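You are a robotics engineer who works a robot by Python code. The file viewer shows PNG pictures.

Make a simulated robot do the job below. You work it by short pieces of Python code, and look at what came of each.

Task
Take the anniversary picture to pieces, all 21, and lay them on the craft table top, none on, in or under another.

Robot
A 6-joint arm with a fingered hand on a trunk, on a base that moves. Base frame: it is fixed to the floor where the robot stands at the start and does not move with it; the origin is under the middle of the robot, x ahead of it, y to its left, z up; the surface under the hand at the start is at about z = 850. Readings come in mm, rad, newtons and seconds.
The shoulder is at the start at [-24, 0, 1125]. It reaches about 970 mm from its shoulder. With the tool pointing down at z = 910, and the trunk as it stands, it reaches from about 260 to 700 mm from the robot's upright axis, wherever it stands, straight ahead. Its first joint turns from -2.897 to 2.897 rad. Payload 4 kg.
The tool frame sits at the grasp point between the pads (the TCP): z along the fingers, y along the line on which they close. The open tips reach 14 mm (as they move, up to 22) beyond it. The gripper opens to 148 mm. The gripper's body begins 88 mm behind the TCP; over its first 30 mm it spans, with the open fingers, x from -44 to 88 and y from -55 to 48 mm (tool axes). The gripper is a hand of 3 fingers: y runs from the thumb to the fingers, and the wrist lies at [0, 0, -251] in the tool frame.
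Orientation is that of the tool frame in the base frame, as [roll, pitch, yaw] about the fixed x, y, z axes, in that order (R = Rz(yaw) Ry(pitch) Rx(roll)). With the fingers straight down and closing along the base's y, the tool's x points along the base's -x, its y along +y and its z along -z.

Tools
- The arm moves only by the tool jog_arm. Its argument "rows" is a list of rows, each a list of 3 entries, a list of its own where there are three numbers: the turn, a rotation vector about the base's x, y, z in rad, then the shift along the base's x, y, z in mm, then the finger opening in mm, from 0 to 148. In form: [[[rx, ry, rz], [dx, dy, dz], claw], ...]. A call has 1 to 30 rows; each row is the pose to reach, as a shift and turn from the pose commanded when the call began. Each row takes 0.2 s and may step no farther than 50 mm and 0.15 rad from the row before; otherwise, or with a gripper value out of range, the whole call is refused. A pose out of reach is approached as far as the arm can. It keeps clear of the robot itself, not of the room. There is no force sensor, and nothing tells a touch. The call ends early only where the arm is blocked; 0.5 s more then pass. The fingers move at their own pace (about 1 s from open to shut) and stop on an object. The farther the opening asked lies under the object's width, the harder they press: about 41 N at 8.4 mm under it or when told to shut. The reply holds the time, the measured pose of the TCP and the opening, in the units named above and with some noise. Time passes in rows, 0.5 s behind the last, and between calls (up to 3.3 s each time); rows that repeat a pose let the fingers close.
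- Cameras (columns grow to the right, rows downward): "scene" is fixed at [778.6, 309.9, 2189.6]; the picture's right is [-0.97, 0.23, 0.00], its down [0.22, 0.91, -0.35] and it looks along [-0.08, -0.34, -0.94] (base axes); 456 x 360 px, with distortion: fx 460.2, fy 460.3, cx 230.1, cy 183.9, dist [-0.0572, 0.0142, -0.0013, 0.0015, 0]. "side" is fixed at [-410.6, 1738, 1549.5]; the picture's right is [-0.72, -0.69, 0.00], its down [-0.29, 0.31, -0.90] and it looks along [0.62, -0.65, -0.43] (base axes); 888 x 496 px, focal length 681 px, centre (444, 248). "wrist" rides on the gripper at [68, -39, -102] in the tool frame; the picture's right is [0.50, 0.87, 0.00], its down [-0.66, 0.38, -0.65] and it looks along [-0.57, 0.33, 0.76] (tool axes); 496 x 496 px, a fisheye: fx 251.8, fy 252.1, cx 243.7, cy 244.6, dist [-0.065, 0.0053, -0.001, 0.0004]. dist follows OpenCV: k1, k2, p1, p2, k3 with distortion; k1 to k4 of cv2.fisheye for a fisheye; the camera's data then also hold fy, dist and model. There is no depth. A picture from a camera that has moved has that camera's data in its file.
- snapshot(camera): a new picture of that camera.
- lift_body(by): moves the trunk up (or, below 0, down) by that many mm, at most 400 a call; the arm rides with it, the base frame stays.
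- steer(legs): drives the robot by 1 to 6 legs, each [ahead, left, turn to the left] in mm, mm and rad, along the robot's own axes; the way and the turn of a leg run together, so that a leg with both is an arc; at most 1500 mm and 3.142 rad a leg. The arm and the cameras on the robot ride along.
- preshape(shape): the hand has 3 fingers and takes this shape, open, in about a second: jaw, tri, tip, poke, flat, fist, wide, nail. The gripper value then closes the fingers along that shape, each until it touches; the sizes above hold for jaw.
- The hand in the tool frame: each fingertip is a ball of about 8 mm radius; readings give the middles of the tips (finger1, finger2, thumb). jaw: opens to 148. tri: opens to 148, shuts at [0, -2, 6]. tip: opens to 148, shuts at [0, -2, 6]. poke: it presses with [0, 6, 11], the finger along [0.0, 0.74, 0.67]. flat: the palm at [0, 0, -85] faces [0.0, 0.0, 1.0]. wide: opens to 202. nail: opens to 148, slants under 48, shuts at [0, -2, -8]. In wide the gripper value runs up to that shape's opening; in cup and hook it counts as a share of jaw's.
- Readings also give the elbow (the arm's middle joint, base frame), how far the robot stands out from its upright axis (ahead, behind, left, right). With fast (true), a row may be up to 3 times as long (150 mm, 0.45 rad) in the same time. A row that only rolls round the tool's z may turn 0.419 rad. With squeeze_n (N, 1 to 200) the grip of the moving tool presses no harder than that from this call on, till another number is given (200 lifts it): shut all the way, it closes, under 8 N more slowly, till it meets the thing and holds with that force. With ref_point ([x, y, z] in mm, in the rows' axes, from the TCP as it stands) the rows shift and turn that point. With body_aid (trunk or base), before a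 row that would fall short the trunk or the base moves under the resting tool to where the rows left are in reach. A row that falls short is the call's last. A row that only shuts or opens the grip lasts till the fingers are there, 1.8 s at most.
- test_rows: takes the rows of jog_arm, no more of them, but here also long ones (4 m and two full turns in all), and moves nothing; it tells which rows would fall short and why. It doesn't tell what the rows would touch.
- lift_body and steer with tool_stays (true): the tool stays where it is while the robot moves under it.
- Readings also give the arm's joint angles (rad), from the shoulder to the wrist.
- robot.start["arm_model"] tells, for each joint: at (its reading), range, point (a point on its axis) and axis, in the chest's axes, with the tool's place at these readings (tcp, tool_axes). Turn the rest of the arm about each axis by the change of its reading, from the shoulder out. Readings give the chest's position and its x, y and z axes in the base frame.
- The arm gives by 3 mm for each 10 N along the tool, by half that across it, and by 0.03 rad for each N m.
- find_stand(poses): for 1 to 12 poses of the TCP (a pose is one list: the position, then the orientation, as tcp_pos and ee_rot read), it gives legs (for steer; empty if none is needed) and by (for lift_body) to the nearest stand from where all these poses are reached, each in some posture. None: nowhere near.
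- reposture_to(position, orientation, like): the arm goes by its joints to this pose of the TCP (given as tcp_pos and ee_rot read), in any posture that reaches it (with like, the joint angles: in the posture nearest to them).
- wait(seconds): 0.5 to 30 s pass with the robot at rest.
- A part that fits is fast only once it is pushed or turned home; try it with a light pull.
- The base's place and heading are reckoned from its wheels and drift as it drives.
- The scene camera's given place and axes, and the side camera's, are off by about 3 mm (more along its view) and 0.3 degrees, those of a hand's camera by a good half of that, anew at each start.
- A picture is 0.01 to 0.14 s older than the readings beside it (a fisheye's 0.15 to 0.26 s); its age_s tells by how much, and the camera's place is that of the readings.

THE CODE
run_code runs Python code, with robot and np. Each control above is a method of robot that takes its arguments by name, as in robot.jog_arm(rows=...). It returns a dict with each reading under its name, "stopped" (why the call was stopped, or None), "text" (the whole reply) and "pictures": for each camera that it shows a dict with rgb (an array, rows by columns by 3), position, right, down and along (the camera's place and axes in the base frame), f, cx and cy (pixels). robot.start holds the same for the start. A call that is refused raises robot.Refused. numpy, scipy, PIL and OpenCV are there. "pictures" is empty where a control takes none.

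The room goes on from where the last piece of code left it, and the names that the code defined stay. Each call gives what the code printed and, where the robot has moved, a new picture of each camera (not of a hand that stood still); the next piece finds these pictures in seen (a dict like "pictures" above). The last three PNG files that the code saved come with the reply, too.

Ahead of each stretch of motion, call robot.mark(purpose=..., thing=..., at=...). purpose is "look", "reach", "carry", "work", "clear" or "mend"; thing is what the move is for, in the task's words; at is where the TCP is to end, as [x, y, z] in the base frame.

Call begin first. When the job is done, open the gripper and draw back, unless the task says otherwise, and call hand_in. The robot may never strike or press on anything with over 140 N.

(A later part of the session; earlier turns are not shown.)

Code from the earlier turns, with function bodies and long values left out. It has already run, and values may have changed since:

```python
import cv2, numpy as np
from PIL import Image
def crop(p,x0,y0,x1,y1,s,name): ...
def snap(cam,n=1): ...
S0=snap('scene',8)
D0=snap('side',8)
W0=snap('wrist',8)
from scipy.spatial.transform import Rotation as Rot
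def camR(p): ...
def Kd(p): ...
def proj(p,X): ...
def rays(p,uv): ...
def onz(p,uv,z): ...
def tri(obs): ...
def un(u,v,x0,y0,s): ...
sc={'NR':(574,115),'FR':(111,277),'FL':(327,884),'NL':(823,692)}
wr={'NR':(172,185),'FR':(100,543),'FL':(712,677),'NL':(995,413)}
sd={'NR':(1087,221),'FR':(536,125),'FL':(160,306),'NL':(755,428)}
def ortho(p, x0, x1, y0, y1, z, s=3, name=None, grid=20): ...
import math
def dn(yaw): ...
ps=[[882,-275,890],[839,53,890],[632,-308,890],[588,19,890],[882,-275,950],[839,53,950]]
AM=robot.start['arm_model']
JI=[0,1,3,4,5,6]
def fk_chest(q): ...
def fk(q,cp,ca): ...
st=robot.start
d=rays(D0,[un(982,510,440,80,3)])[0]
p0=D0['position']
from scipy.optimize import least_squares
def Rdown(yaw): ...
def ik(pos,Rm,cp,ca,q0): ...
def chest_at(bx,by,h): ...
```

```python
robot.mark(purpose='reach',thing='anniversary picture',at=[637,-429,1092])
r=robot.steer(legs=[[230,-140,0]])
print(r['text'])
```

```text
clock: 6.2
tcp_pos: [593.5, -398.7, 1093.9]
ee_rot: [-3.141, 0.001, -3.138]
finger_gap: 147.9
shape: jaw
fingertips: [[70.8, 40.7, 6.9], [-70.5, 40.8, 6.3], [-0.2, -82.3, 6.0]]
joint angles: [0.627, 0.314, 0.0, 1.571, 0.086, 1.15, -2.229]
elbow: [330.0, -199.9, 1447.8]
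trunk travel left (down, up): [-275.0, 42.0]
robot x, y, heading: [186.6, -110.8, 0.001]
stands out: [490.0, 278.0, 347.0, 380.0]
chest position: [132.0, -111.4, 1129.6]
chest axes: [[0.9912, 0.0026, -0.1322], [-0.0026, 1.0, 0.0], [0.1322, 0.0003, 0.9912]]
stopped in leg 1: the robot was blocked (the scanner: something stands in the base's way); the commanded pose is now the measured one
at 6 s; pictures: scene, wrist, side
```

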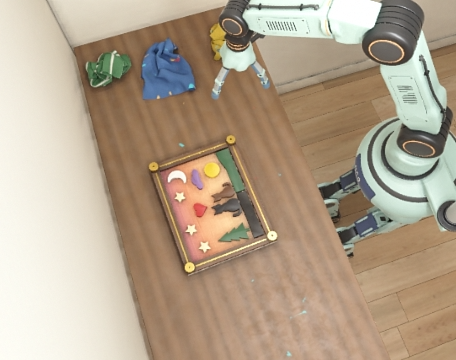

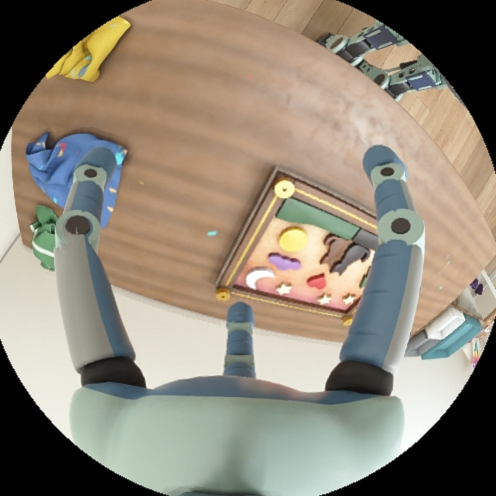

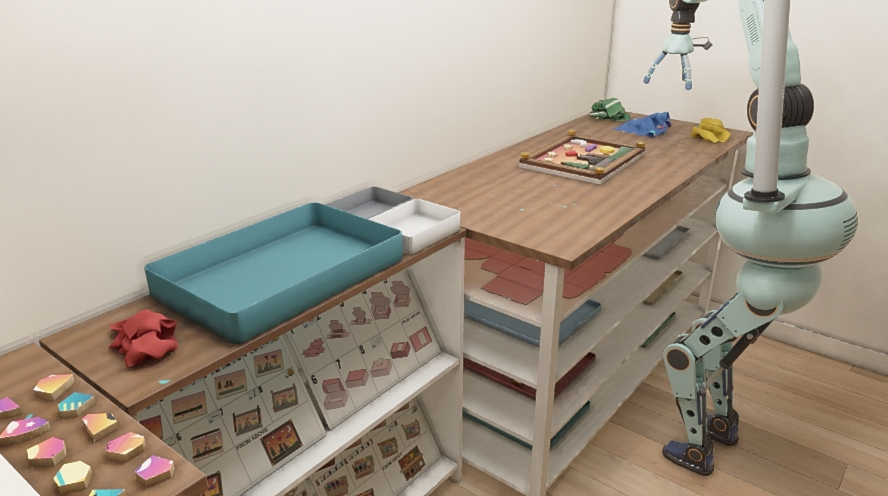

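```python
R1=r
W1=snap('wrist',6)
crop(W1,200,150,400,340,6,'a.png')
for p in [[882,-275,890],[882,-275,940],[839,53,890],[839,53,950],[830,-230,875],[860,-110,880],[865,-275,890]]:
    d=np.array(p)-np.array(r['tcp_pos'])
    print(p,robot.test_rows(rows=[[[0,0,0],list(d),60]])['text'].split('\n')[0])
    print('   ',robot.find_stand(poses=[p+dn(math.pi)])['text'].replace('\n',' '))
    q,e=ik(np.array(p,float),Rdown(np.pi),r['chest position'],r['chest axes'],st['joint angles']); print('   ',q.round(2),round(e,1))
```

```text
[882, -275, 890] would fall short: row 1 (row 1: the arm is stretched; short by 22.0 mm and 0.0 rad; no clear posture reaches the last pose from here; it does with the base 100.0 mm ahead and 0.0 to the left; it does with the tool turned by [0.0, -0.524, 0.0] rad about the base axes; with body_aid the robot looks for a place from which the rows are in reach)
    legs: None by: None
    [ 0.23  1.32  0.    0.21  0.03  1.46 -1.8 ] 11.3
[882, -275, 940] would fall short: row 1 (row 1: the arm is stretched; short by 26.0 mm and 0.0 rad; no clear posture reaches the last pose from here; it does with the base 100.0 mm ahead and 0.0 to the left; it does with the tool turned by [0.0, -0.524, 0.0] rad about the base axes; with body_aid the robot looks for a place from which the rows are in reach)
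    legs: None by: None
    [ 0.23  1.25  0.    0.21  0.03  1.52 -1.8 ] 13.4
[839, 53, 890] every row is in reach
    legs: None by: None
    [-0.24  1.06  0.    0.76 -0.03  1.2  -1.32] 0.0
[839, 53, 950] every row is in reach
    legs: None by: None
    [-0.24  0.99  0.    0.72 -0.03  1.3  -1.32] 0.0
[830, -230, 875] every row is in reach
    legs: [] by: 0.0
    [ 0.18  1.    0.    0.92  0.03  1.09 -1.76] 0.0
[860, -110, 880] every row is in reach
    legs: [[0.0, -150.0, 0.0], [0.0, 0.0, -1.571]] by: 0.0
    [ 0.    1.07  0.    0.75 -0.    1.19 -1.57] 0.0
[865, -275, 890] every row is in reach
    legs: [[0.0, -150.0, 0.0], [0.0, 0.0, 1.571]] by: 0.0
    [ 0.23  1.25  0.    0.35  0.03  1.41 -1.81] 0.0
at 6 s; pictures: scene, wrist, side, a.png
```

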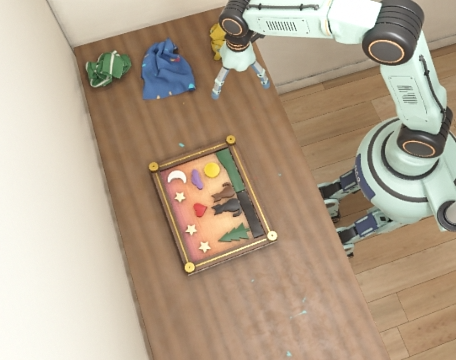

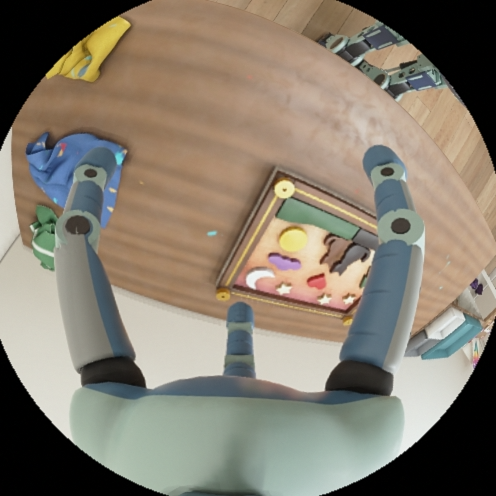

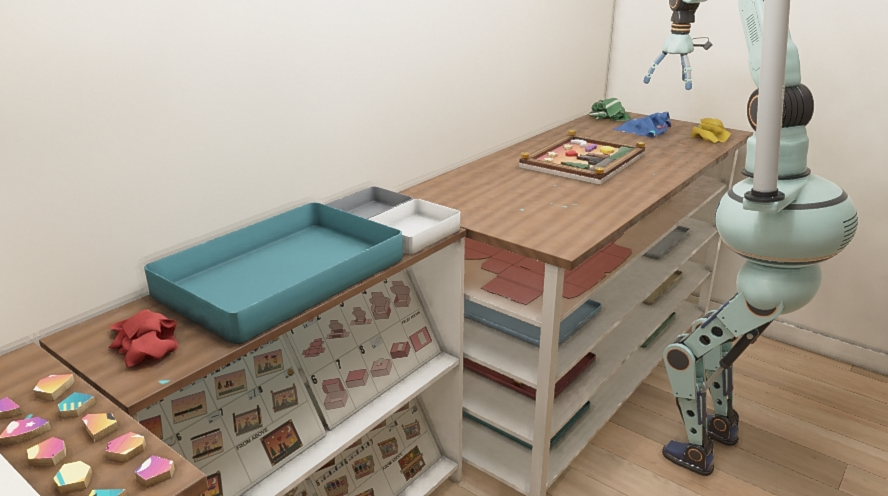

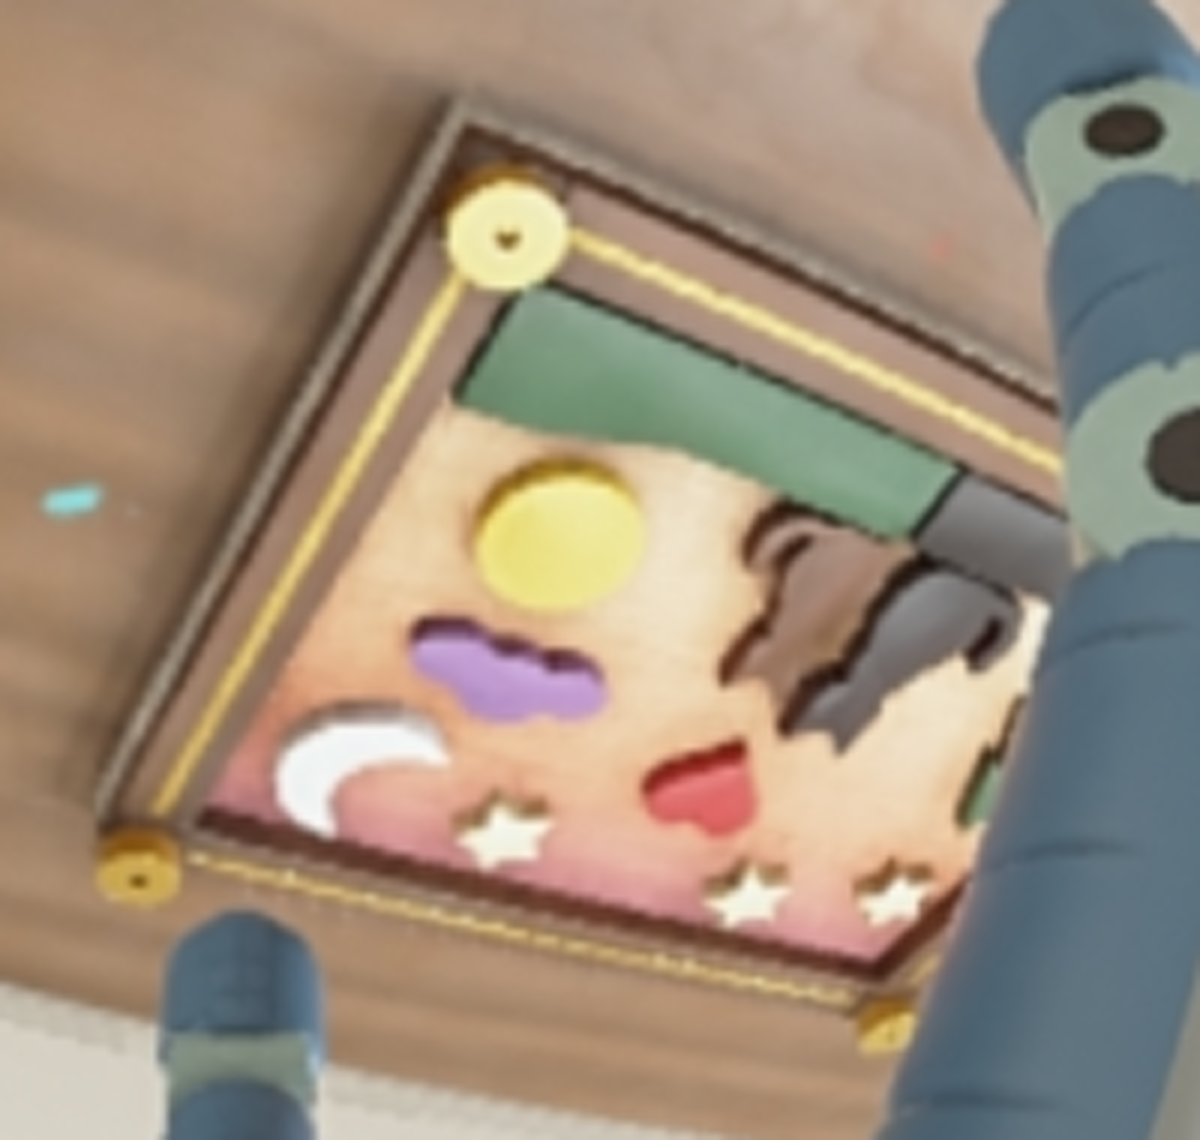

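```python
from scipy.spatial.transform import Slerp
print(tri([(W1,un(508,237,200,150,6)),(W0,un(172,185,130,210,5))]), onz(W1,[un(508,237,200,150,6),un(138,880,200,150,6)],896))
def meas(r): return np.array(r['tcp_pos'],float), Rot.from_euler('xyz',r['ee_rot'])
class C: pass
CM=C(); CM.p,CM.R=meas(R1); CM.g=148.0; CM.last=R1
LOG=[]
def RY(yaw,lean=None):
    # yaw = turn about base z from the start orientation (fingers down, closing along base y)
    Rm=Rot.from_euler('z',yaw)*Rot.from_euler('xyz',[np.pi,0,np.pi])
    if lean is not None: Rm=Rot.from_rotvec(lean)*Rm
    return Rm
def send(poses,**kw):
    rows=[[ [float(a) for a in (Rm*CM.R.inv()).as_rotvec()], [float(a) for a in (np.array(p)-CM.p)], float(g)] for p,Rm,g in poses]
    r=robot.jog_arm(rows=rows,**kw)
    CM.p=np.array(poses[-1][0],float); CM.R=poses[-1][1]; CM.g=poses[-1][2]; CM.last=r
    if r['stopped'] or 'commanded pose is now' in r['text']:
        print('STOPPED',r['text'])
        CM.p,CM.R=meas(r)
    LOG.append((CM.p.copy(),CM.R,r['tcp_pos'],r['ee_rot']))
    return r
def show(r=None):
    r=r or CM.last
    p,Rm=meas(r)
    print('t',r['clock'],'tcp',p,'err',(p-CM.p).round(1),'rot err',(Rm*CM.R.inv()).as_rotvec().round(3),'gap',r['finger_gap'],'tips',r['fingertips'],'q',np.round(r['joint angles'],2),'stop',r['stopped'])
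def path(wps,start=None,vmax=45,acc=18,wmax=0.13):
    """wps: dicts p,R,g,v (speed limit on the leg to it, mm/row), b (corner blend radius); returns row poses"""
    s=start or (CM.p,CM.R,CM.g)
    Pp=[np.array(s[0],float)]+[np.array(w['p'],float) for w in wps]
    Rs=[s[1]]; gs=[s[2]]
    for w in wps: Rs.append(w.get('R',Rs[-1])); gs.append(w.get('g',gs[-1]))
    n=len(wps); L=[max(np.linalg.norm(Pp[i+1]-Pp[i]),1e-6) for i in range(n)]
    us=np.concatenate([np.linspace(i,i+1,200,endpoint=False) for i in range(n)]+[[n]])
    def lin(u):
        i=min(int(u),n-1); return Pp[i]+(Pp[i+1]-Pp[i])*(u-i)
    pts=np.array([lin(u) for u in us])
    for i in range(1,n):
        b=wps[i-1].get('b',0)
        if b>0:
            fa=min(b/L[i-1],0.5 if i>1 and wps[i-2].get('b',0)>0 else 1.0); fb=min(b/L[i],0.5 if wps[i].get('b',0)>0 and i<n-1 else 1.0)
            A=lin(i-fa); Bp=lin(min(i+fb,n))
            for k,u in enumerate(us):
                if i-fa<=u<=i+fb:
                    t=0.5*(u-(i-fa))/fa if u<=i else 0.5+0.5*(u-i)/fb
                    pts[k]=(1-t)**2*A+2*t*(1-t)*Pp[i]+t*t*Bp
    sl=Slerp(np.arange(n+1),Rot.concatenate(Rs)); RR=sl(us); gg=np.interp(us,np.arange(n+1),gs)
    ds=np.linalg.norm(np.diff(pts,axis=0),axis=1); da=(RR[1:]*RR[:-1].inv()).magnitude()
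    de=np.maximum(np.maximum(ds,da*vmax/wmax),1e-6)
    vl=np.array([wps[min(int(u),n-1)].get('v',vmax) for u in us],float)
    v=vl.copy(); v[0]=min(v[0],6); v[-1]=min(v[-1],4)
    for k in range(1,len(v)): v[k]=min(v[k],np.sqrt(v[k-1]**2+2*acc*de[k-1]))
    for k in range(len(v)-2,-1,-1): v[k]=min(v[k],np.sqrt(v[k+1]**2+2*acc*de[k]))
    T=np.r_[0,np.cumsum(de/(0.5*(v[1:]+v[:-1])))]
    N=max(1,int(np.ceil(T[-1]-1e-6))); out=[]
    for t in np.linspace(0,T[-1],N+1)[1:]:
        u=min(np.interp(t,T,us),n)
        out.append((np.array([np.interp(t,T,pts[:,j]) for j in range(3)]),sl([u])[0],float(np.interp(u,np.arange(n+1),gs))))
    return out
def go(wps,**kw):
    ps=path(wps)
    for i in range(0,len(ps),30):
        r=send(ps[i:i+30],**kw)
        if r['stopped']: break
    return r
robot.mark(purpose='reach',thing='near right corner knob of the anniversary picture',at=[631,-308,935])
r=go([dict(p=[631,-308,990],R=RY(0),g=52,b=50),dict(p=[631,-308,935])])
show()
W2=snap('wrist',4)
crop(W2,100,60,420,380,4,'a.png')
```

```text
(array([ 639.1222588 , -309.24882524,  890.30982466]), [array([-0.2, -0.4]), array([0.2, 0.4])]) [[ 637.44887628 -311.03346398  896.        ]
 [ 887.32172609 -277.27351046  896.        ]]
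t 8.1 tcp [ 630.5 -309.4  934.7] err [-0.5 -1.4 -0.3] rot err [-0.001 -0.001  0.003] gap 62.4 tips [[32.0, 18.3, 6.8], [-32.1, 18.2, 6.0], [-0.3, -41.7, 6.2]] q [ 0.41  0.49  0.    1.78  0.08  0.75 -2.03] stop None
at 8 s; pictures: scene, wrist, side, a.png
```

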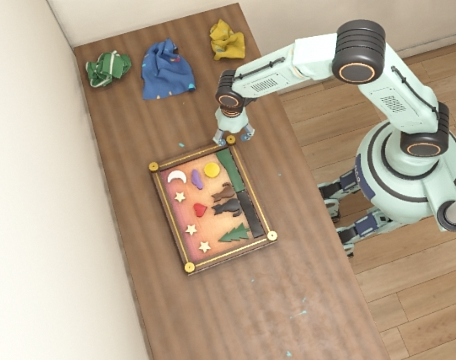

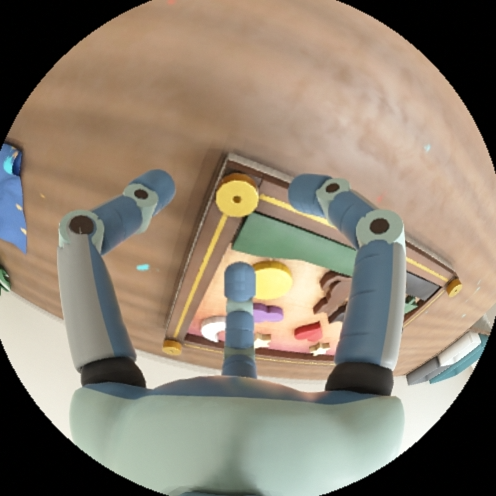

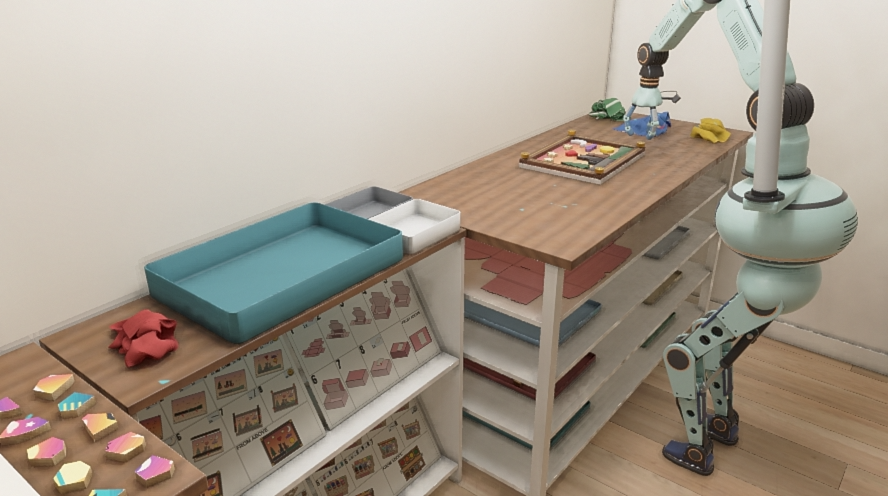

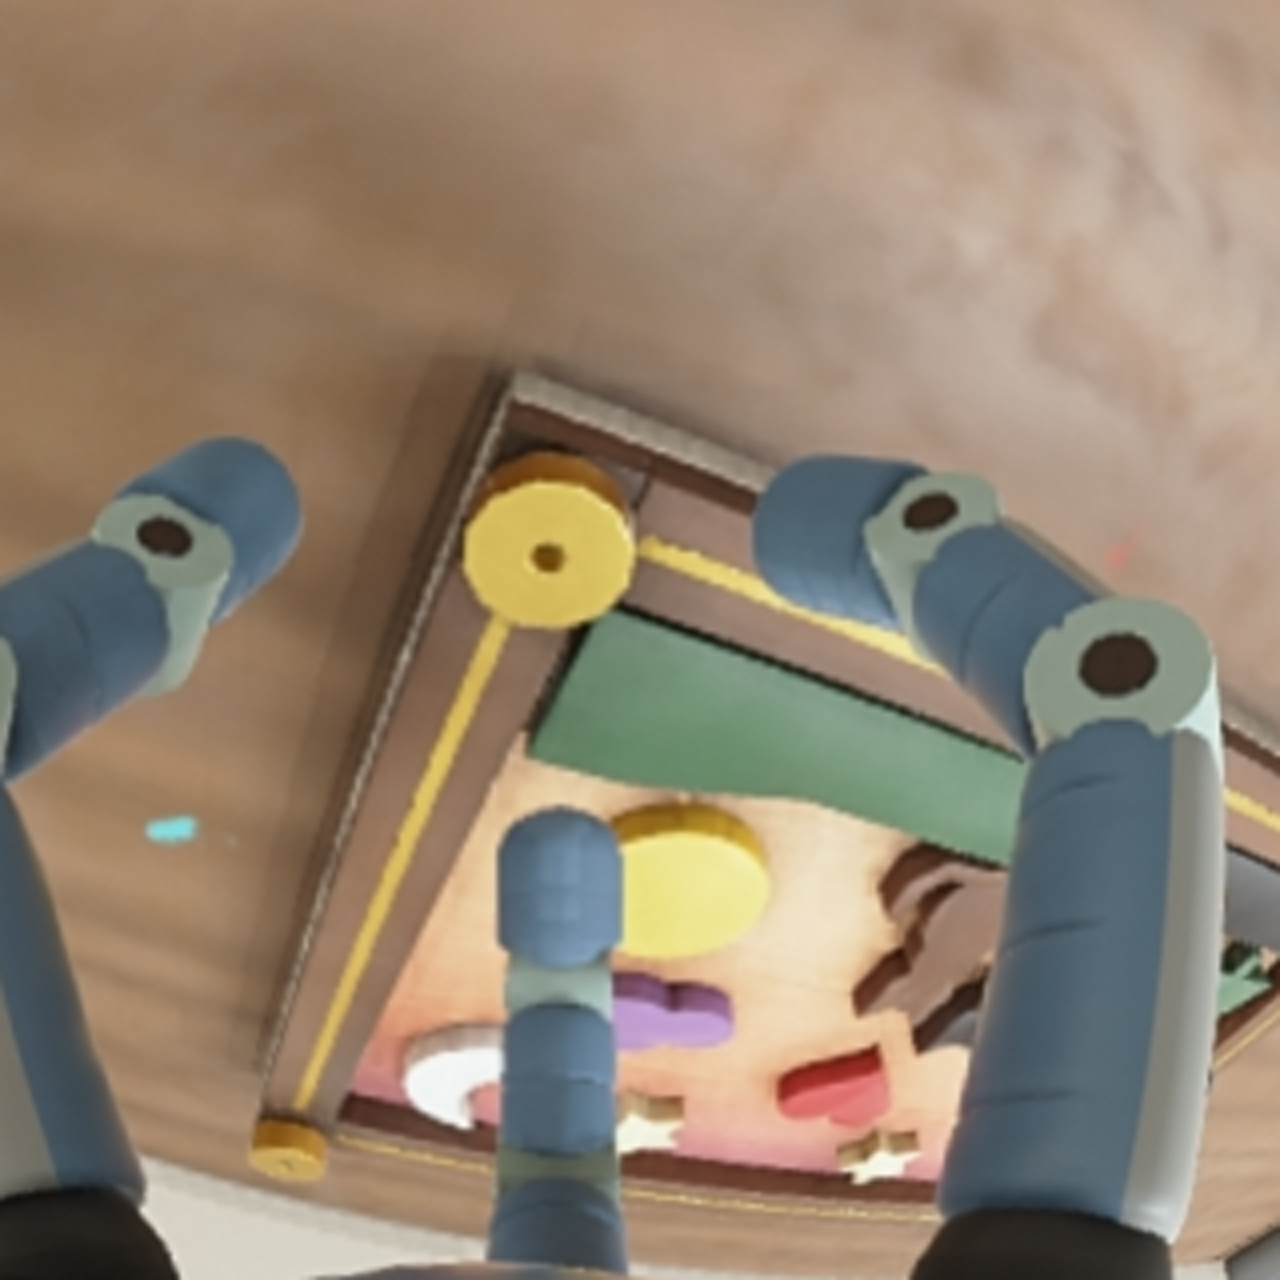

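```python
crop(W2,195,140,295,260,10,'a.png')
crop(W1,255,155,325,235,14,'b.png')
print(W2['position'],W2['age_s'])
r=robot.snapshot(camera='wrist'); print(r.keys())
for a,b,n in [((548,556),(508,237),'NR'),((288,1163),(138,880),'FR'),((519,372),(460,92),'board bottom corner'),((621,612),(548,288),'green NR'),((527,752),(455,400),'green FR'),((878,1062),(748,760),'heart tip')]:
    print(n,tri([(W2,un(*a,100,60,4)),(W1,un(*b,200,150,6))]))
```

```text
[ 563.1 -346.5 1036.2] 0.212
dict_keys(['stopped', 'text', 'taken', 'pictures'])
NR (array([ 640.92331272, -307.04706313,  887.30508904]), [array([-0.1, -0.5]), array([0.1, 0.2])])
FR (array([ 890.89897591, -274.73891591,  893.57055778]), [array([-0.6, -0.5]), array([0.4, 0.4])])
board bottom corner (array([ 630.59180936, -320.95476811,  837.22614016]), [array([ 0.1, -0.5]), array([-0.1,  0.3])])
green NR (array([ 651.71678846, -285.15824091,  874.81325266]), [array([0. , 0.1]), array([-0., -0.])])
green FR (array([ 693.64491965, -283.85989295,  872.41757902]), [array([-0.7, -0.9]), array([0.4, 0.5])])
heart tip (array([ 761.78852146, -113.08683747,  869.56873307]), [array([-0.1, -0. ]), array([0.1, 0. ])])
at 8 s; pictures: a.png, b.png
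```

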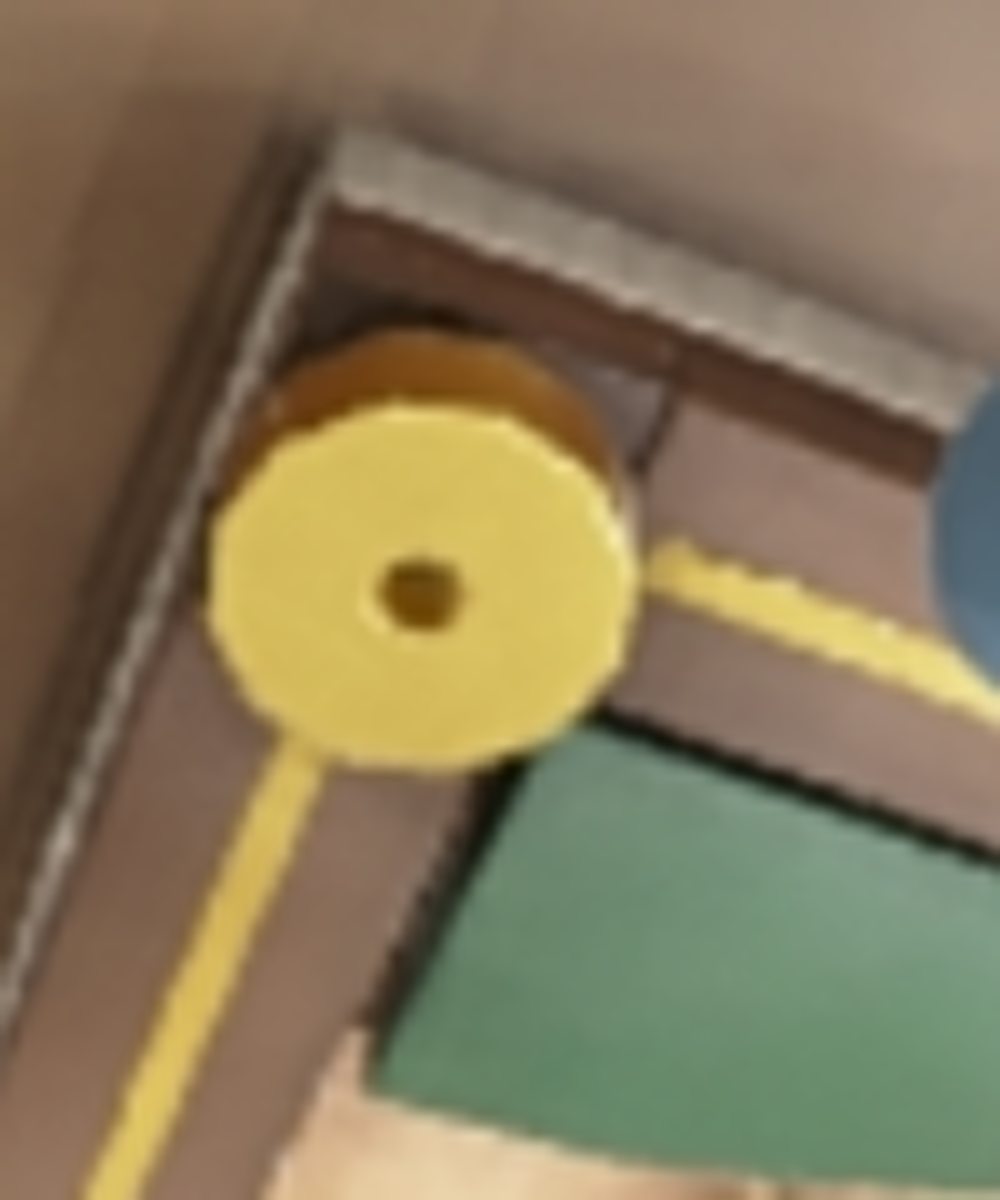

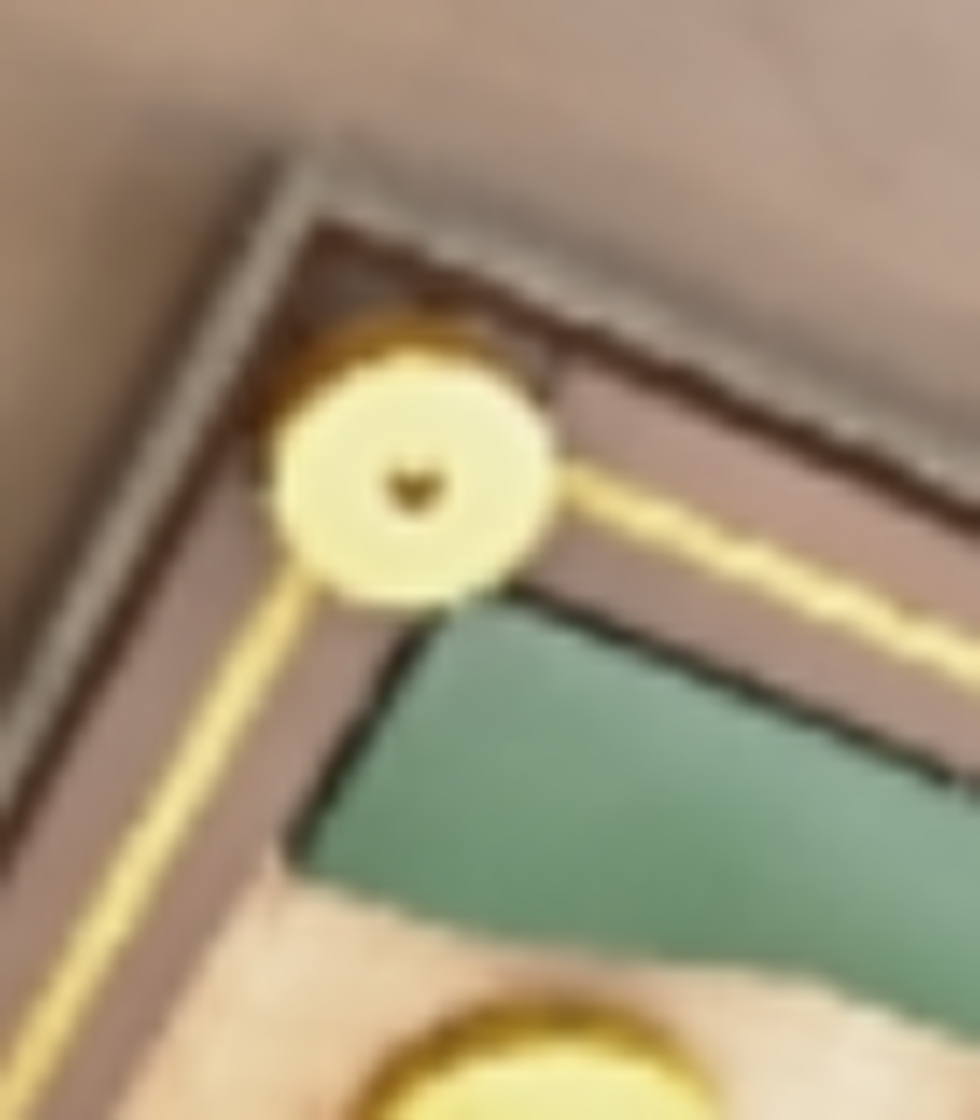

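```python
def snap(cam,n=1):
    ims=[];ps=[]
    for i in range(n):
        p=robot.snapshot(camera=cam)['pictures'][cam]
        ims.append(p['rgb'].astype(np.float32)); ps.append(p)
    p=dict(p); p['rgb']=np.clip(np.mean(ims,0)+.5,0,255).astype(np.uint8)
    p['position']=np.mean([q['position'] for q in ps],0)
    M=np.mean([camR(q) for q in ps],0); U,_,Vt=np.linalg.svd(M); M=U@Vt
    p['right'],p['down'],p['along']=M
    p['sd']=(np.std([q['position'] for q in ps],0),np.std([q['along'] for q in ps],0))
    return p
W2=snap('wrist',10); print(W2['position'],W2['sd'])
S2=snap('scene',6); D2=snap('side',6)
crop(W2,0,0,496,496,2.6,'a.png')
crop(S2,195,70,275,160,10,'b.png')
crop(D2,590,70,700,170,9,'c.png')
```

```text
[ 563.1 -346.5 1036.2] (array([1.13686838e-13, 0.00000000e+00, 2.27373675e-13]), array([0.00000000e+00, 5.55111512e-17, 1.11022302e-16]))
at 8 s; pictures: a.png, b.png, c.png
```

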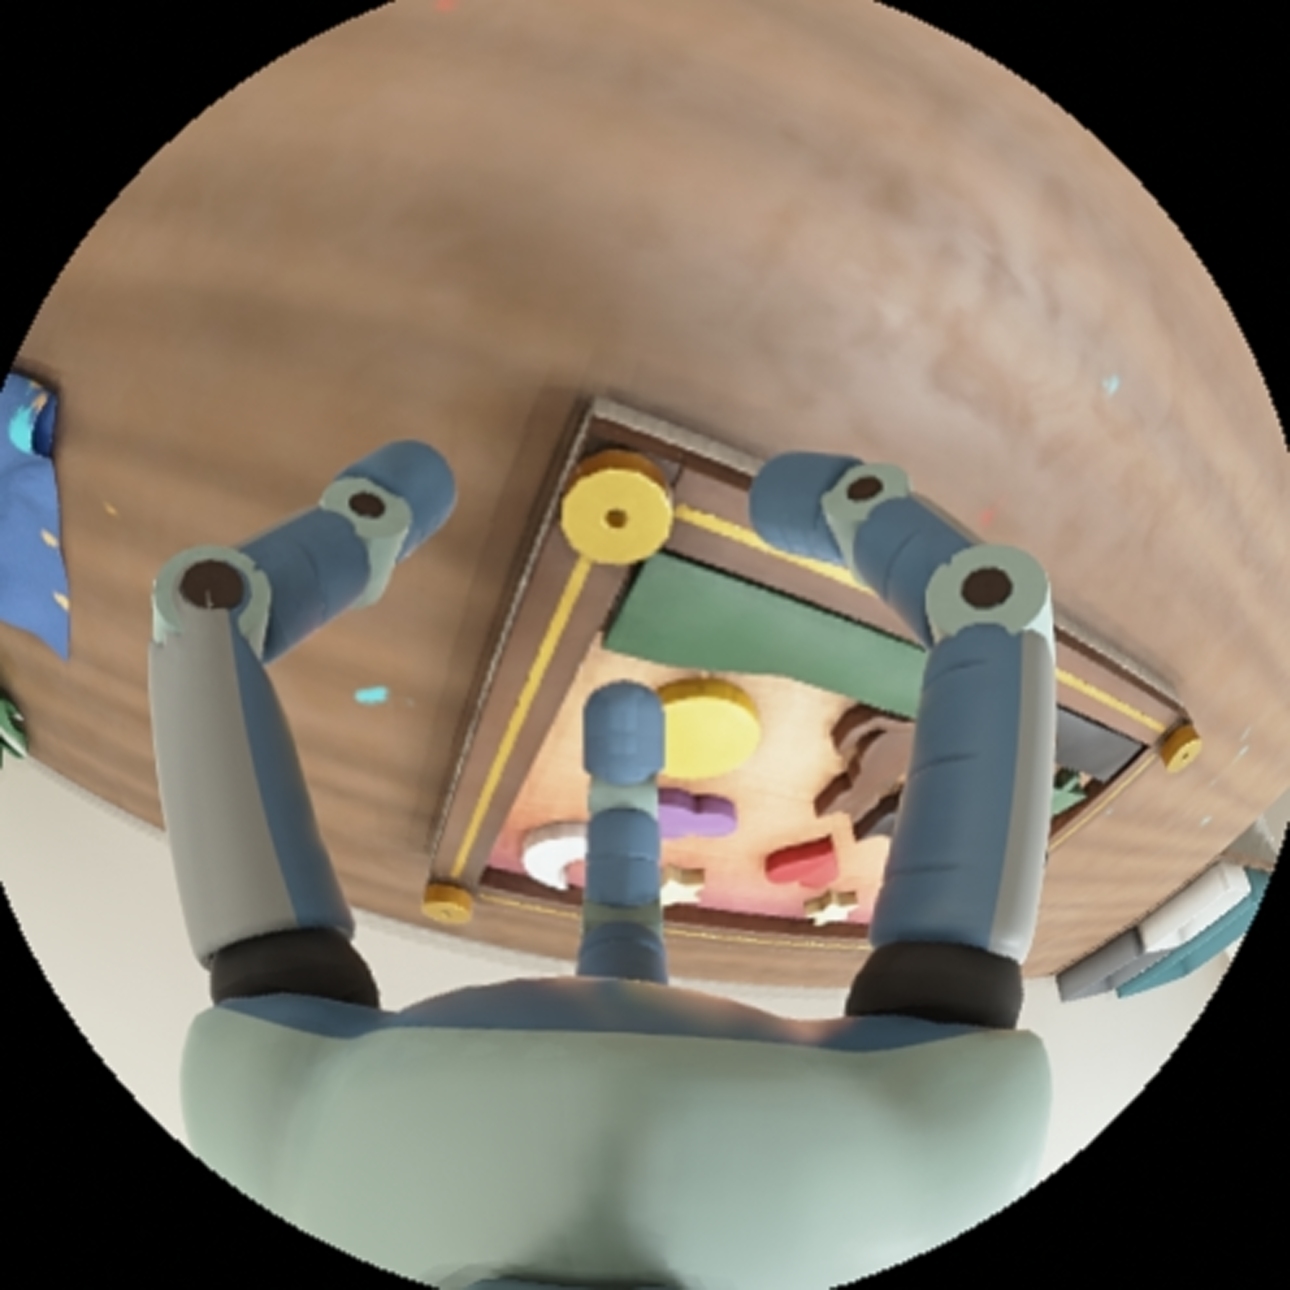

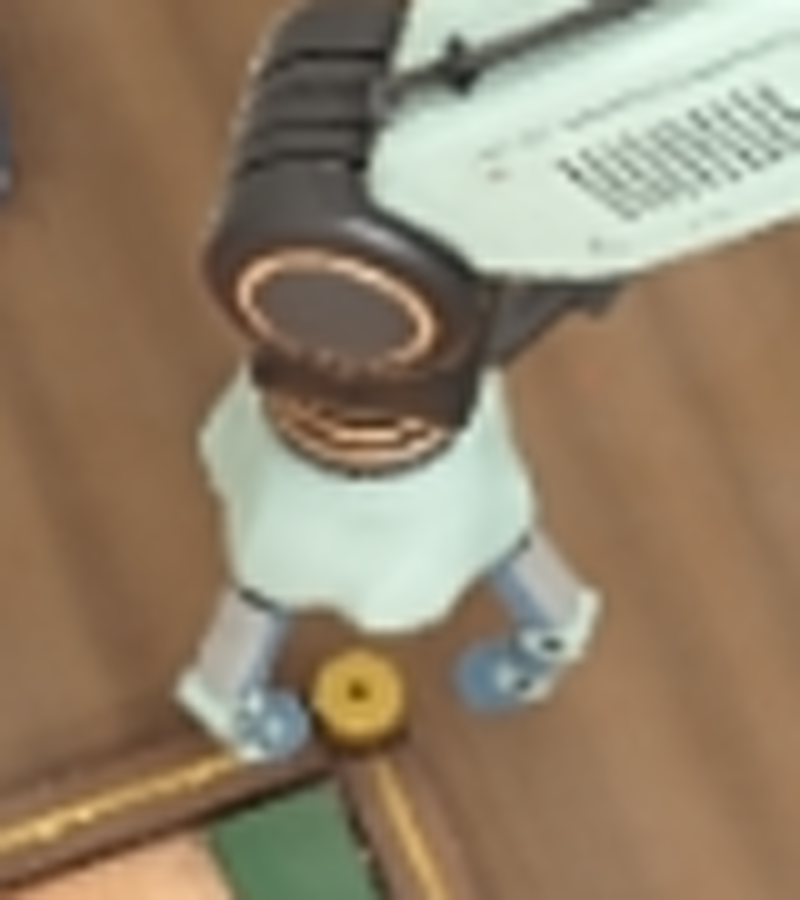

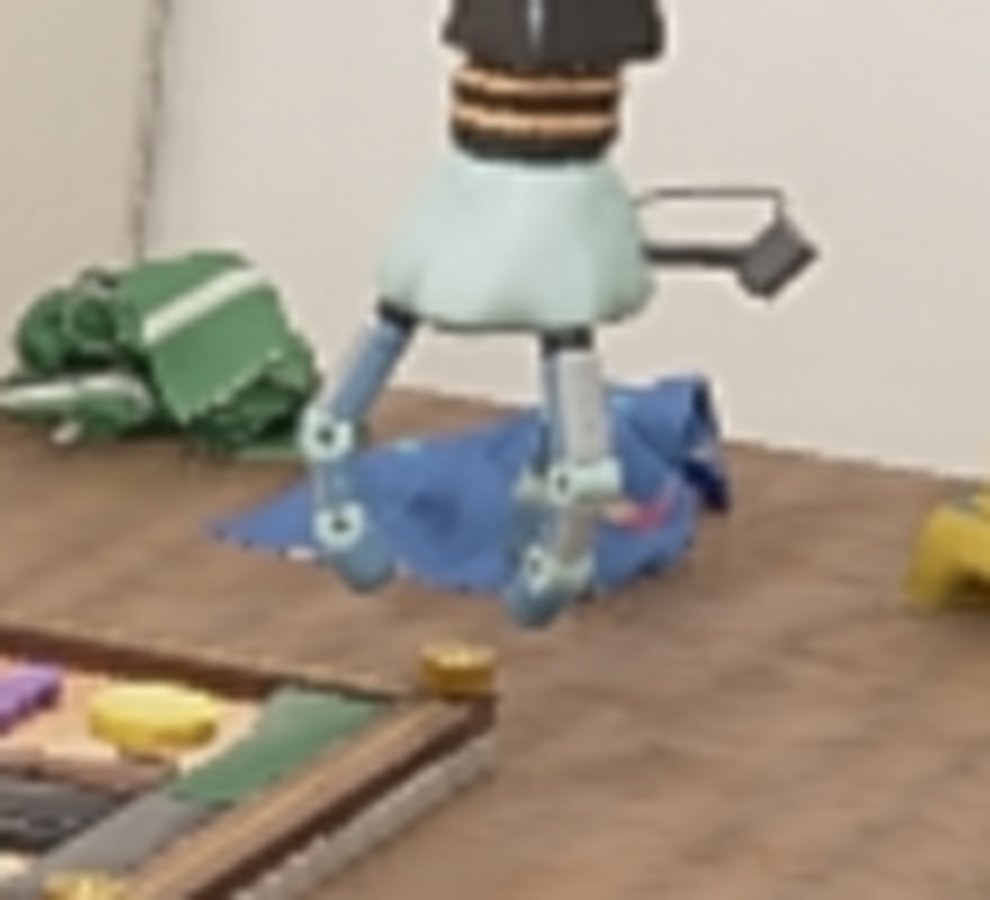

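```python
views={'S':S0,'D':D0,'W0':W0,'W1':W1,'W2':W2}
LM={'kNR':[632,-308,896],'kFR':[882,-275,896],'kFL':[839,53,896],'kNL':[588,19,896],
    's1':onz(S0,[un(545,435,0,0,3)],852)[0],'s2':[505,-171,852],'s3':[669,127,852],'s4':[623,345,852],'s5':onz(S0,[un(552,309,0,0,3)],852)[0],
    's6':onz(W2,[un(988,517,0,0,2.6)],852)[0]}
def montage(views,LM,name,h=8,s=8,obs=None):
    rows=[]
    for vn,p in views.items():
        row=[]
        for ln,X in LM.items():
            uv=proj(p,X)[0]; c=np.round(uv).astype(int)
            M=np.array([[s,0,-(c[0]-h)*s+(s-1)/2],[0,s,-(c[1]-h)*s+(s-1)/2]],float)
            t=cv2.warpAffine(p['rgb'],M,((2*h+1)*s,(2*h+1)*s),flags=cv2.INTER_CUBIC)
            if obs and (vn,ln) in obs:
                q=M@np.r_[obs[(vn,ln)],1]; cv2.drawMarker(t,(int(round(q[0])),int(round(q[1]))),(255,0,0),cv2.MARKER_CROSS,9,1)
            cv2.putText(t,vn+' '+ln,(2,10),0,0.35,(0,0,255),1); t[-1]=255; t[:,-1]=255
            row.append(t)
        rows.append(np.hstack(row))
    Image.fromarray(np.vstack(rows)).save(name)
def blob(p,uv,kind,rad=5):
    im=p['rgb'].astype(np.float32); u,v=np.round(uv).astype(int)
    if not(10<u<im.shape[1]-10 and 10<v<im.shape[0]-10): return None
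    t=im[v-9:v+10,u-9:u+10]
    if kind=='cyan': f=t[...,1]+t[...,2]-2*t[...,0]
    elif kind=='red': f=2*t[...,0]-t[...,1]-t[...,2]
    elif kind=='yel': f=t[...,0]+t[...,1]-2*t[...,2]
    f=f-np.median(f); yy,xx=np.mgrid[-9:10,-9:10]
    g=cv2.GaussianBlur(f,(0,0),0.8)*(np.hypot(xx,yy)<=rad); k=np.unravel_index(np.argmax(g),g.shape)
    if g[k]<8: return None
    w=np.clip(f-0.35*g[k],0,None)*(np.hypot(xx-xx[k],yy-yy[k])<=7)
    n,lab=cv2.connectedComponents((w>0).astype(np.uint8)); w=w*(lab==lab[k])
    return np.array([u+(w*xx).sum()/w.sum(),v+(w*yy).sum()/w.sum()])
OBS={}
for vn,p in views.items():
    for ln,kind in [('s1','cyan'),('s2','cyan'),('s3','cyan'),('s4','cyan'),('s5','yel'),('s6','red')]:
        b=blob(p,proj(p,LM[ln])[0],kind)
        if b is not None: OBS[(vn,ln)]=b
for k in sc:
    OBS[('S','k'+k)]=np.array(un(*sc[k],135,120,6)); OBS[('W0','k'+k)]=np.array(un(*wr[k],130,210,5)); OBS[('D','k'+k)]=np.array(un(*sd[k],505,115,8))
OBS[('W1','kNR')]=np.array(un(413,487,255,155,14)); OBS[('W1','kFR')]=np.array(un(138,880,200,150,6))
OBS[('W2','kNR')]=np.array(un(420,594,195,140,10)); OBS[('W2','kFR')]=np.array(un(288,1163,100,60,4)); OBS[('W2','kNL')]=np.array(un(1185,757,0,0,2.6))
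montage(views,LM,'a.png',obs=OBS)
```

```text
at 8 s; pictures: a.png
```

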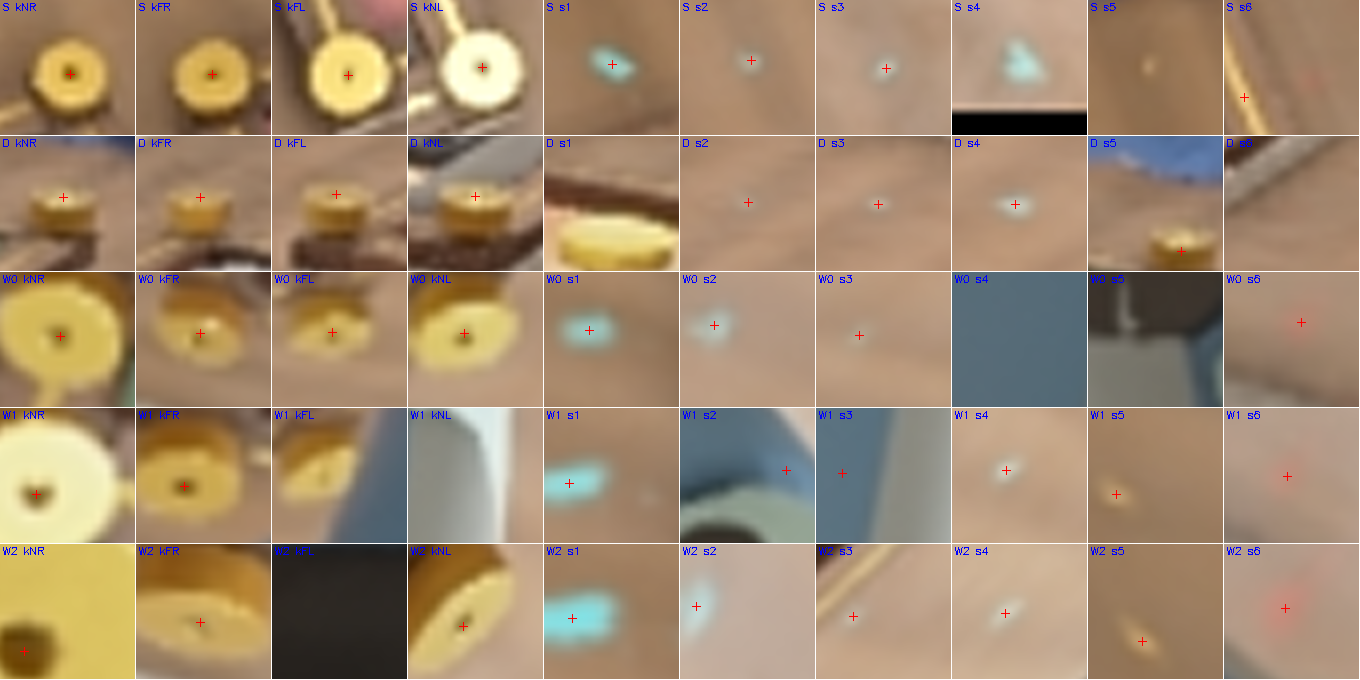

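```python
for k in [('S','s6'),('D','s5'),('W1','s2'),('W1','s3')]: OBS.pop(k,None)
def mpix(p,X,dx,dy,h=8,s=8):
    c=np.round(proj(p,X)[0]); return c-h+(np.array([dx,dy])-(s-1)/2)/s
OBS[('W0','kFR')]=mpix(W0,LM['kFR'],199-136,339-272)
OBS[('W0','kNL')]=mpix(W0,LM['kNL'],464-408,336-272)
OBS[('W0','kFL')]=mpix(W0,LM['kFL'],332-272,335-272)
OBS[('W1','kFL')]=mpix(W1,LM['kFL'],323-272,476-408)
OBS[('S','s4')]=mpix(S0,LM['s4'],1022-952,65)
OBS[('S','s5')]=mpix(S0,LM['s5'],1150-1088,67)
def pert(p,dt,dr,cam_frame=False):
    q=dict(p); M=camR(p)
    if cam_frame: dt=M.T@dt; dr=M.T@dr
    M=M@Rot.from_rotvec(dr).as_matrix().T
    q['position']=p['position']+dt; q['right'],q['down'],q['along']=M
    return q
def shiftcam(p,o):
    q=dict(p); Rz=Rot.from_euler('z',o[2]).as_matrix(); c=np.array([186.,-111,0])
    q['position']=Rz@(p['position']-c)+c+[o[0],o[1],0]; q['right'],q['down'],q['along']=camR(p)@Rz.T
    return q
def BA(views,OBS,LM,planes,extra=None,verbose=True):
    vns=list(views); lns=[l for l in LM if any(k[1]==l for k in OBS)]
    pl=sorted(set(planes.values()))
    def unpack(x):
        mount=x[:6]; od=x[6:9]; i=9; cams={}
        for vn in vns:
            p=views[vn]; e=x[i:i+6]; i+=6
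            if vn[0]=='W': p=pert(p,mount[:3],mount[3:],True)
            p=pert(p,e[:3],e[3:])
            if vn in('S','D','W0'): p=shiftcam(p,od)
            cams[vn]=p
        zs=dict(zip(pl,x[i:i+len(pl)])); i+=len(pl); pts={}
        for l in lns:
            pts[l]=x[i:i+3].copy(); i+=3
        return mount,od,cams,zs,pts
    def res(x):
        mount,od,cams,zs,pts=unpack(x); out=[mount[:3]/1.7,mount[3:]/0.003,od/[6,6,0.008]]; i=9
        for vn in vns:
            e=x[i:i+6]; i+=6
            out+= [e[:3]/(0.5 if vn[0]=='W' else 3.5),e[3:]/(0.002 if vn[0]=='W' else 0.005)]
        for vn in vns:
            ks=[k for k in OBS if k[0]==vn and k[1] in pts]
            if ks: out.append(((proj(cams[vn],[pts[k[1]] for k in ks])-np.array([OBS[k] for k in ks]))/0.3).ravel())
        for l in lns:
            if l in planes: out.append([(pts[l][2]-zs[planes[l]])/0.2])
        if extra: out.append(extra(mount,od,cams,zs,pts))
        return np.concatenate(out)
    x0=np.r_[np.zeros(9+6*len(vns)),[np.mean([LM[l][2] for l in planes if planes[l]==a]) for a in pl],np.ravel([LM[l] for l in lns])]
    sc_=np.r_[[1,1,1,.003,.003,.003,1,1,.003],[1,1,1,.003,.003,.003]*len(vns),np.ones(len(x0)-9-6*len(vns))]
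    s=least_squares(res,x0,x_scale=sc_,loss='soft_l1',f_scale=2)
    mount,od,cams,zs,pts=unpack(s.x)
    sd_=np.sqrt(np.diag(np.linalg.inv(s.jac.T@s.jac)))
    if verbose:
        print('cost',s.cost,'mount',mount.round(4),'sd',sd_[:6].round(4),'od',od.round(4),'zs',zs,sd_[9+6*len(vns):][:len(pl)].round(2))
        for j,l in enumerate(lns): print(l,pts[l].round(1),sd_[9+6*len(vns)+len(pl)+3*j:][:3].round(1),{k[0]:(proj(cams[k[0]],pts[l])[0]-OBS[k]).round(1).tolist() for k in OBS if k[1]==l})
    return mount,od,cams,zs,pts
planes={l:('knob' if l[0]=='k' else 'table') for l in LM}
mount,od,cams,zs,pts=BA(views,OBS,LM,planes)
for a,b in [('kNR','kFR'),('kNL','kFL'),('kNR','kNL'),('kFR','kFL')]:
    d=pts[b]-pts[a]; print(a,b,np.linalg.norm(d).round(1),np.arctan2(d[1],d[0]).round(4))
def tips_world(r):
    p,Rm=meas(r); return p+Rm.apply(np.array(r['fingertips']))
def drawballs(p,Xs,im,x0,y0,s,rad=8):
    for X in Xs:
        d=X-p['position']; d/=np.linalg.norm(d); a=np.cross(d,[0,0,1.]); a/=np.linalg.norm(a); b=np.cross(d,a)
        t=np.linspace(0,2*np.pi,60); uv=proj(p,X+rad*(np.outer(np.cos(t),a)+np.outer(np.sin(t),b)))
        cv2.polylines(im,[np.round(((uv-[x0,y0]+.5)*s-.5)*16).astype(np.int32)],True,(255,0,0),1,cv2.LINE_AA,4)
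def cropim(p,x0,y0,x1,y1,s): return cv2.resize(p['rgb'][y0:y1,x0:x1],None,fx=s,fy=s,interpolation=cv2.INTER_CUBIC)
im=cropim(W2,110,150,360,320,5); drawballs(cams['W2'],tips_world(CM.last),im,110,150,5); Image.fromarray(im).save('a.png')
im=cropim(W0,60,130,420,340,3.5); drawballs(pert(W0,mount[:3],mount[3:],True),tips_world(st),im,60,130,3.5); Image.fromarray(im).save('b.png')
im=cropim(D2,610,110,680,160,10); drawballs(cams['D'],tips_world(CM.last),im,610,110,10)
im2=cropim(S2,205,110,265,160,10); drawballs(cams['S'],tips_world(CM.last),im2,205,110,10);Image.fromarray(np.hstack([im,im2])).save('c.png')
```

```text
cost 7.857075753506591 mount [ 0.0167 -0.1238 -0.277  -0.0022  0.0019 -0.001 ] sd [1.633  1.6069 1.5961 0.0018 0.002  0.002 ] od [ 2.7239 -1.8451  0.0032] zs {'knob': np.float64(896.213186942095), 'table': np.float64(849.3588380174974)} [1.85 1.85]
kNR [ 637.2 -309.3  896.2] [1.7 1.7 1.9] {'S': [0.1, 0.0], 'W0': [-0.1, -0.1], 'D': [0.2, 0.0], 'W1': [0.2, -0.2], 'W2': [-0.1, 0.2]}
kFR [ 887.8 -274.5  896.2] [2.1 1.9 1.9] {'S': [0.0, 0.1], 'W0': [-0.0, -0.1], 'D': [-0.0, -0.1], 'W1': [0.1, 0.0], 'W2': [-0.1, 0.0]}
kFL [842.5  53.3 896.2] [2.1 1.9 1.9] {'S': [-0.0, -0.1], 'W0': [0.0, 0.2], 'D': [0.1, 0.2], 'W1': [0.1, 0.1]}
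kNL [591.7  18.2 896.3] [2.  1.8 1.8] {'S': [0.0, 0.2], 'W0': [0.0, 0.0], 'D': [0.1, -0.0], 'W2': [-0.2, -0.2]}
s1 [ 791.1 -348.4  849.4] [2.  1.8 1.9] {'S': [-0.0, -0.1], 'W0': [0.1, 0.0], 'W1': [0.1, 0.1], 'W2': [-0.1, -0.1]}
s2 [ 510.6 -176.4  849.4] [1.8 1.7 1.8] {'S': [0.0, 0.1], 'D': [-0.2, -0.1], 'W0': [0.0, -0.0], 'W2': [-0.0, -0.1]}
s3 [674.6 123.3 849.3] [2.2 1.8 1.9] {'S': [-0.1, -0.1], 'D': [-0.1, -0.0], 'W0': [0.1, -0.1], 'W2': [0.0, 0.1]}
s4 [627.1 342.8 849.4] [2.5 2.  1.9] {'D': [-0.1, 0.0], 'W1': [-0.2, -0.0], 'W2': [0.1, -0.0], 'S': [0.1, -0.0]}
s5 [ 754.7 -497.8  849.4] [2.  2.  1.9] {'W1': [-0.0, 0.0], 'W2': [0.1, -0.0], 'S': [-0.1, -0.1]}
s6 [ 587.5 -182.3  849.3] [1.8 1.7 1.9] {'W0': [-0.1, 0.2], 'W1': [-0.1, 0.0], 'W2': [0.2, -0.1]}
kNR kFR 253.0 0.138
kNL kFL 253.3 0.1392
kNR kNL 330.6 1.709
kFR kFL 330.9 1.7082
at 8 s; pictures: a.png, b.png, c.png
```

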